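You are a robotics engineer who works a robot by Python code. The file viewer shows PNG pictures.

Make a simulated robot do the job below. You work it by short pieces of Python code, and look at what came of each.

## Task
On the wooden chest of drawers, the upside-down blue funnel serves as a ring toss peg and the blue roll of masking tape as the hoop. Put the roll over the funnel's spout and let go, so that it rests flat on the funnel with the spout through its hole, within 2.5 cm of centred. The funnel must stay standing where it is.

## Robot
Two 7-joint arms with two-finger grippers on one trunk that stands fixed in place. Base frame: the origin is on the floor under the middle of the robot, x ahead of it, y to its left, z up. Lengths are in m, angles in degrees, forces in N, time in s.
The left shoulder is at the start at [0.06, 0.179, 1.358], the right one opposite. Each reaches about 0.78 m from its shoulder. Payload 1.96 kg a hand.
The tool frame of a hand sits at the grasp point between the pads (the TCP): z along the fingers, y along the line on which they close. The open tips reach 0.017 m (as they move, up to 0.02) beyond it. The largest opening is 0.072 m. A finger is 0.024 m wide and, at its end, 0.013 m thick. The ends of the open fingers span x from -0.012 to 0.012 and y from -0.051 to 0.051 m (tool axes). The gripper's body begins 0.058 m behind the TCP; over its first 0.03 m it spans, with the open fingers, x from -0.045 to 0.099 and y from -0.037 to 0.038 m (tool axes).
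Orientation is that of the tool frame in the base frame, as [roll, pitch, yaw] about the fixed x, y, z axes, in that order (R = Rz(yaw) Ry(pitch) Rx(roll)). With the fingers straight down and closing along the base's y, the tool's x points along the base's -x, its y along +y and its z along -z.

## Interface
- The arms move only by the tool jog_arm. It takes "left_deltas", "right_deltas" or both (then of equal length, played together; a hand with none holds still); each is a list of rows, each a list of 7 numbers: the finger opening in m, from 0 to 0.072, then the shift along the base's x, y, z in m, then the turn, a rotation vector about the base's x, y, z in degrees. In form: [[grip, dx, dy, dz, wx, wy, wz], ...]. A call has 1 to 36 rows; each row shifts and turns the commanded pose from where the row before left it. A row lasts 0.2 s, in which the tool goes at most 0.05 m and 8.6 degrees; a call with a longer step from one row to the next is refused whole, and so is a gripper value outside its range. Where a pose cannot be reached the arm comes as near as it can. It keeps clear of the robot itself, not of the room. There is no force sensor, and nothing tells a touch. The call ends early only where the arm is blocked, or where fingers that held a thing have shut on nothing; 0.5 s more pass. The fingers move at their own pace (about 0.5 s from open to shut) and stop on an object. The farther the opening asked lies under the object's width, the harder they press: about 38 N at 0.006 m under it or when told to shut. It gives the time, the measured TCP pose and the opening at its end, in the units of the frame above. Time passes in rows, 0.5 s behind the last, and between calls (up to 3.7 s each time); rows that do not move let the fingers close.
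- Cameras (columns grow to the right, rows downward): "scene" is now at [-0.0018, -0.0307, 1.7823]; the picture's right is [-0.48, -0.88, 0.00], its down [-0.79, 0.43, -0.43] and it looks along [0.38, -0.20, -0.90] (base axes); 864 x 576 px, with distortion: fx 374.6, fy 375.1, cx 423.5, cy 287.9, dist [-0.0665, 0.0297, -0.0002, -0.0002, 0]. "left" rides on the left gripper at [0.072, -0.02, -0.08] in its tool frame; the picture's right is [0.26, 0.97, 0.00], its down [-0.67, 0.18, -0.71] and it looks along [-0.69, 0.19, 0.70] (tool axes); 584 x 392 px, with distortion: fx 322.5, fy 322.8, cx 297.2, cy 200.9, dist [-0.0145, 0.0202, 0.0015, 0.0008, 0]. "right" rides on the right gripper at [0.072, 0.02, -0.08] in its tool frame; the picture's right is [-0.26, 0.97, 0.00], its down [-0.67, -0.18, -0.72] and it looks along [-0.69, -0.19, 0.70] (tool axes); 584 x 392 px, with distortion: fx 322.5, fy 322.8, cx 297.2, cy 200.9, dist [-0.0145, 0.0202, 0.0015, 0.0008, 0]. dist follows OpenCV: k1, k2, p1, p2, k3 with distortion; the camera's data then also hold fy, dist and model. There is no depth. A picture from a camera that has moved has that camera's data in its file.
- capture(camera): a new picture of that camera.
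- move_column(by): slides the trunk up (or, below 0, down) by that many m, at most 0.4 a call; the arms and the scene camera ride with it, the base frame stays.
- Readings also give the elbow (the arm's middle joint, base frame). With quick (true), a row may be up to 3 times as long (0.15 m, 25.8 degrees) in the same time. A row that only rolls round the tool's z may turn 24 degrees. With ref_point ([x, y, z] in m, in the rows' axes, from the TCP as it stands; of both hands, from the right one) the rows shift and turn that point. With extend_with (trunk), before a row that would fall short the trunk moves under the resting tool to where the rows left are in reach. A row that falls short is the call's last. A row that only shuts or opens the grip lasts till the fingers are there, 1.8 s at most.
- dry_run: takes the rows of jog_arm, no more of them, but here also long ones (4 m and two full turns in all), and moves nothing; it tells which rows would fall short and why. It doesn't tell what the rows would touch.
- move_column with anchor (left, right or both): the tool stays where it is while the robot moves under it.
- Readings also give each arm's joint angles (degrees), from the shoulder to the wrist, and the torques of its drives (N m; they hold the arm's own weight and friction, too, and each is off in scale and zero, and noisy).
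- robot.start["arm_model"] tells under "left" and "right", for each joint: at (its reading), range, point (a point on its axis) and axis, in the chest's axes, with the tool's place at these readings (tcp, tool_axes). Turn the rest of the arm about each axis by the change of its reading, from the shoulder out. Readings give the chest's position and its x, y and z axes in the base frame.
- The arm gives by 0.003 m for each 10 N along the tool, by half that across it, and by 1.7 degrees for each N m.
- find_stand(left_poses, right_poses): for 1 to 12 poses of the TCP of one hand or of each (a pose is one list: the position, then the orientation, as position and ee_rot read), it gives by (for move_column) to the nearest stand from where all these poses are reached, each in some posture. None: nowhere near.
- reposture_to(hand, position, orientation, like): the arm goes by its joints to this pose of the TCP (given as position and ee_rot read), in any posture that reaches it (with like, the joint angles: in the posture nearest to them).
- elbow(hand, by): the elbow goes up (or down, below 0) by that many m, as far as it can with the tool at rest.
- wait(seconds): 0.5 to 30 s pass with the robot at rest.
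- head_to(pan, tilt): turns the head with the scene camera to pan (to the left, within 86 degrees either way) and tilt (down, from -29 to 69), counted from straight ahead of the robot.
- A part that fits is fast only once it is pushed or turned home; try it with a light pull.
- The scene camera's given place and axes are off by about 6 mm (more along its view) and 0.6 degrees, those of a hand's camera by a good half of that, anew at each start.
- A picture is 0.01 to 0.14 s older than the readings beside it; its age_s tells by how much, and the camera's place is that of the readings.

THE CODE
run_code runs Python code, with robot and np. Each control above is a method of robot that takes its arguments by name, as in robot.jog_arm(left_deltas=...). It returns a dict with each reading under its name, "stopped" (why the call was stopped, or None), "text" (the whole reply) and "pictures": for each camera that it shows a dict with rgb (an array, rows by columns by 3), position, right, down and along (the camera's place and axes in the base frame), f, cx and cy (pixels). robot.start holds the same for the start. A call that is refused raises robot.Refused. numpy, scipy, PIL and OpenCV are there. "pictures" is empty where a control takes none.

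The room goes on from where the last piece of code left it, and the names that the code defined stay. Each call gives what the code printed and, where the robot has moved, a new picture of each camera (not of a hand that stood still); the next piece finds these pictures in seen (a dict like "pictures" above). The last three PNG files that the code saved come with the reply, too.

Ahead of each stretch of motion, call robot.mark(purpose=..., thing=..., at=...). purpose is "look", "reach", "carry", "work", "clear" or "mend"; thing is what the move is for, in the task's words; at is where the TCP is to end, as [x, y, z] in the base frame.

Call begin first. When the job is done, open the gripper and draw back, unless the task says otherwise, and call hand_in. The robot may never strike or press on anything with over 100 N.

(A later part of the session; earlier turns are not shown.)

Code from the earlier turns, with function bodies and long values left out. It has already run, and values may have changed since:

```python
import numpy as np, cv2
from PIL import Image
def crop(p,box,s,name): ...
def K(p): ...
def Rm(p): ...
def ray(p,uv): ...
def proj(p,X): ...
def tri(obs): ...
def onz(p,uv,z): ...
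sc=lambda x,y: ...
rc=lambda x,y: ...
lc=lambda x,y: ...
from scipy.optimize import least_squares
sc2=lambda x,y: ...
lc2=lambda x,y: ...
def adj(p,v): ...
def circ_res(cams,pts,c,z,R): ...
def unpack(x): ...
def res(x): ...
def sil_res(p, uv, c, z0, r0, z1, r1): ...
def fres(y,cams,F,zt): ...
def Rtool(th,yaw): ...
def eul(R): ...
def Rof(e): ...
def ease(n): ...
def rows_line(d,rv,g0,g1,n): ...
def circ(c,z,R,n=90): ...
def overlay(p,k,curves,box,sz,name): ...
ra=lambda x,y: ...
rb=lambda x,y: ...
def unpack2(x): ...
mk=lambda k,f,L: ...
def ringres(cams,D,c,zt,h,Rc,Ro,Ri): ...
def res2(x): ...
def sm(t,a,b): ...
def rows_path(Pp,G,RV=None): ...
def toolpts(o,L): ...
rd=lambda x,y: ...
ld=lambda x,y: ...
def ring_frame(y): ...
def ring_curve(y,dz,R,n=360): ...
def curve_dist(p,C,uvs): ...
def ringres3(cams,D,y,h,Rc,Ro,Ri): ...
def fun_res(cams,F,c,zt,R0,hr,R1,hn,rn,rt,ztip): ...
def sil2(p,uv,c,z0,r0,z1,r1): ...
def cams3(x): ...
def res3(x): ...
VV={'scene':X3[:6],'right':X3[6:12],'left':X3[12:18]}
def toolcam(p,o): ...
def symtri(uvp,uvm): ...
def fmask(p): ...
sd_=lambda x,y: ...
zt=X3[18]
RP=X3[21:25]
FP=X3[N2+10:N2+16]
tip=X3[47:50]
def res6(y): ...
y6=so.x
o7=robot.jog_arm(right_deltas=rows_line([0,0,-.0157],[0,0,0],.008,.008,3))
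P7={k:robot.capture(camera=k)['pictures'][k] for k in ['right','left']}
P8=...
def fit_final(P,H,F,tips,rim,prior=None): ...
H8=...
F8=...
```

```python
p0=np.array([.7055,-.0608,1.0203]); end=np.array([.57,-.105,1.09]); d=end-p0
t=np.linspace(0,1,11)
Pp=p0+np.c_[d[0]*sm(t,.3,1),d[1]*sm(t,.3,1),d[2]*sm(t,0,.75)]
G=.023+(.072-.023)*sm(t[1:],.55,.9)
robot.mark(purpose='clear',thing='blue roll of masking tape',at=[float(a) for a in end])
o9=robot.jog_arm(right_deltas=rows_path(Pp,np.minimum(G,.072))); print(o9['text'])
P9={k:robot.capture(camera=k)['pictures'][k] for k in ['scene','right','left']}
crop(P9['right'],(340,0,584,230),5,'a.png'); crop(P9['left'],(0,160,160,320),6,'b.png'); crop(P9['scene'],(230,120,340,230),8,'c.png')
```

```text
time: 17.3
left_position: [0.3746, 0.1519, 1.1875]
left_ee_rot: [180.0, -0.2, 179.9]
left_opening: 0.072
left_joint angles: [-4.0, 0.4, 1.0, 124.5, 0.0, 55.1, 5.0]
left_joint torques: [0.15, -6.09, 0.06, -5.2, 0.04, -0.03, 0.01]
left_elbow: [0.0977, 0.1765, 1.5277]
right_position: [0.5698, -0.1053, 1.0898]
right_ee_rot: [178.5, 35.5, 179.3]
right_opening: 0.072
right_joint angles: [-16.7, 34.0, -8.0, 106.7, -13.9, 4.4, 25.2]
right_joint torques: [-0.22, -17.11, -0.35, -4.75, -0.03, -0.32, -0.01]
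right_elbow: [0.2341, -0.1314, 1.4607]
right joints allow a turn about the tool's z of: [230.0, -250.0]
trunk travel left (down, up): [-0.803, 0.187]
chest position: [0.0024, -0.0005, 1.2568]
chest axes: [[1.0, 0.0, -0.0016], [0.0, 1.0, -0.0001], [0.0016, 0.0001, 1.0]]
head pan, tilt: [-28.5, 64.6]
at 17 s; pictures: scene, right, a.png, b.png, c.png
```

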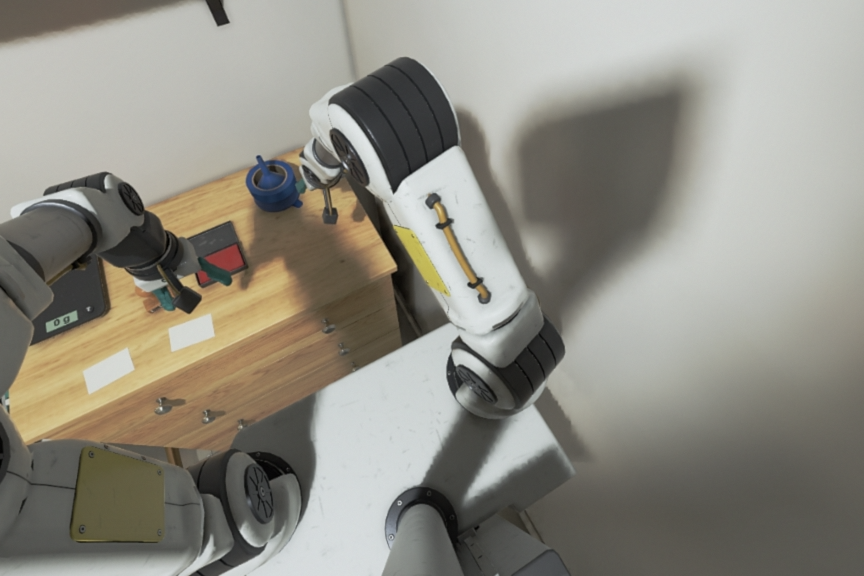

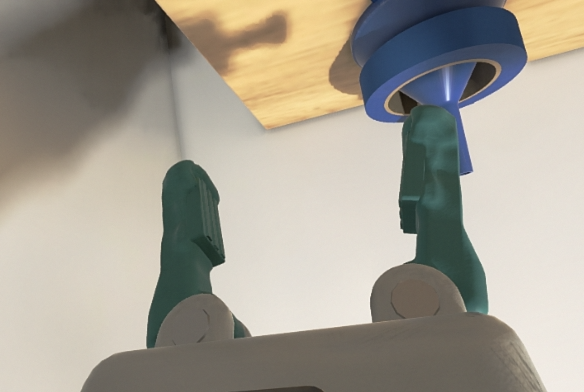

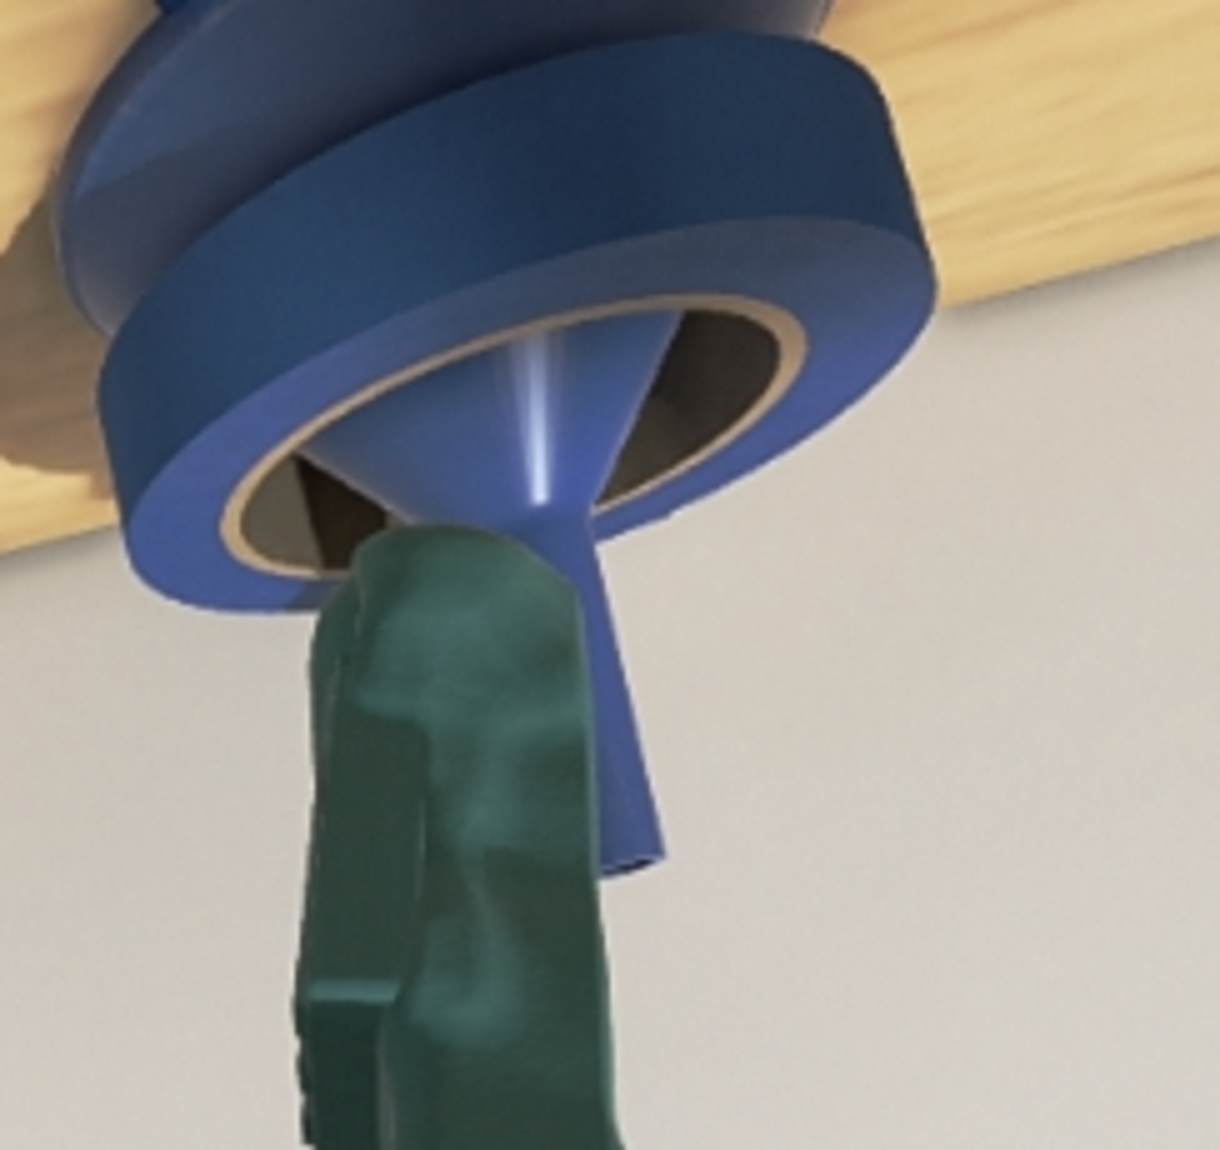

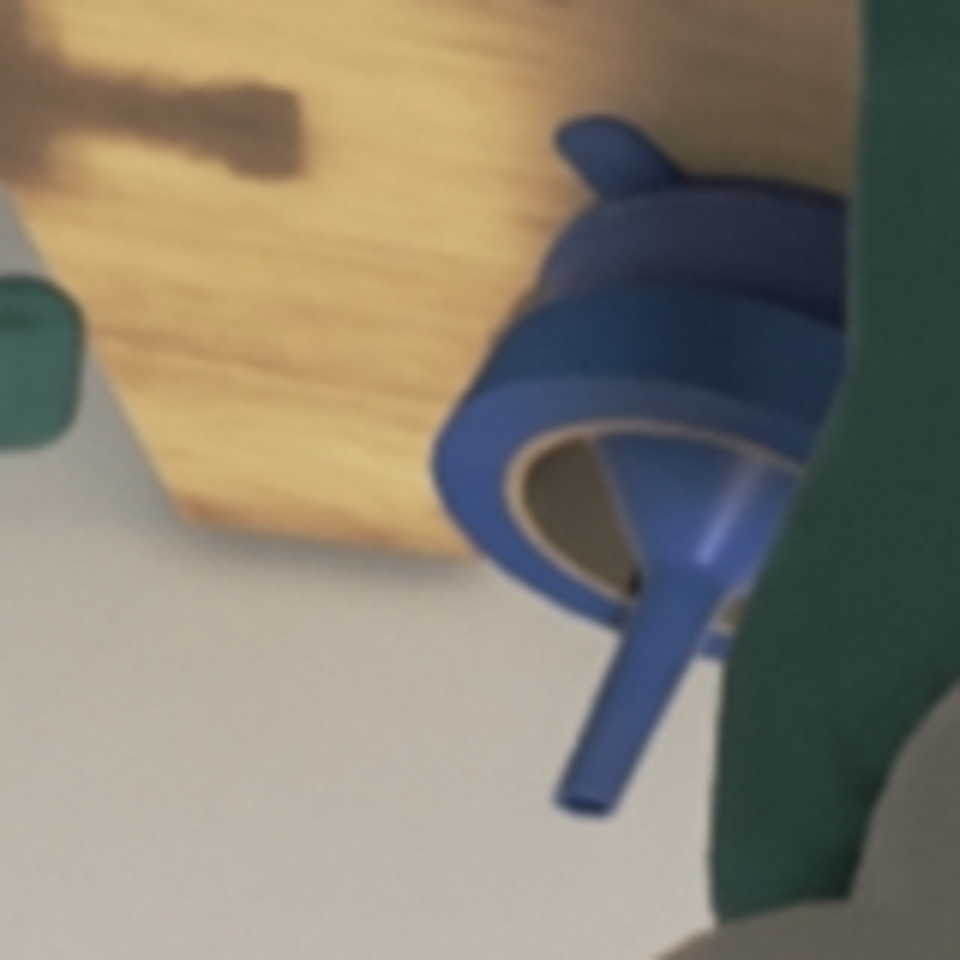

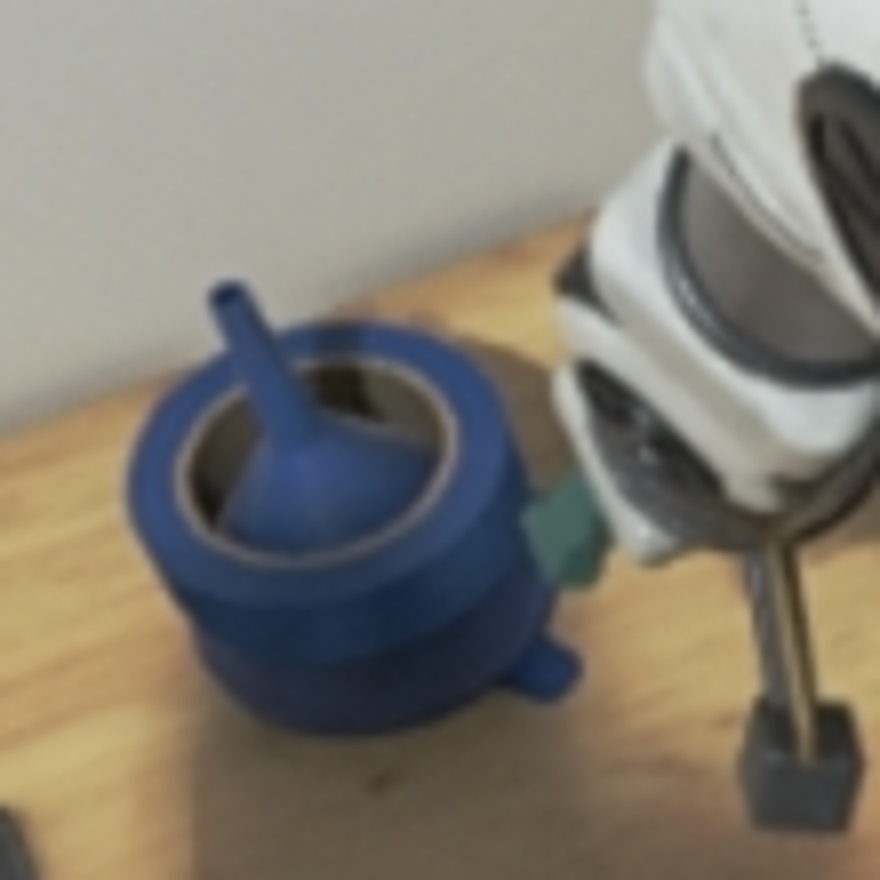

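```python
re_=lambda x,y:(340+x/5-.5,y/5-.5)
H9={'core':mk('r',re_,[(220,530),(300,580),(300,431),(500,328),(700,293),(807,345),(760,423),(650,494)])+mk('l',ld,[(640,418),(560,427),(760,451),(503,485),(560,574)])+mk('s',sd_,[(177,470),(295,568),(210,543),(400,528),(459,435),(350,355)]),
'out':mk('r',re_,[(130,565),(250,614),(780,455),(890,372),(937,295),(830,218),(500,289),(250,400)])+mk('l',ld,[(432,470),(520,583),(600,627)])+mk('s',sd_,[(127,485)]),
'obot':mk('r',re_,[(97,395),(200,235),(400,115),(730,32),(850,58)])}
F9=mk('r',re_,[(56,220),(90,85),(80,305),(340,481),(660,363),(610,473),(620,645),(660,830)])+mk('l',ld,[(740,176),(820,190)])+mk('s',sd_,[(345,736),(250,708),(450,712)])
y9=fit_final(P9,H9,F9,[('l',ld(584,803)),('s',sd_(228,292))],[re_(665,856)])
```

```text
roll top centre [ 0.7107 -0.0093  1.0089] tilt deg [1.3796 0.6519] funnel [ 0.7103 -0.0079] shift [0.0016 0.0039] off centre [ 0.0004 -0.0014] rms 0.8166409433086195
at 17 s; pictures: none, as the robot has not moved
```

Request:
hand_in()

```text
Handed in.
```

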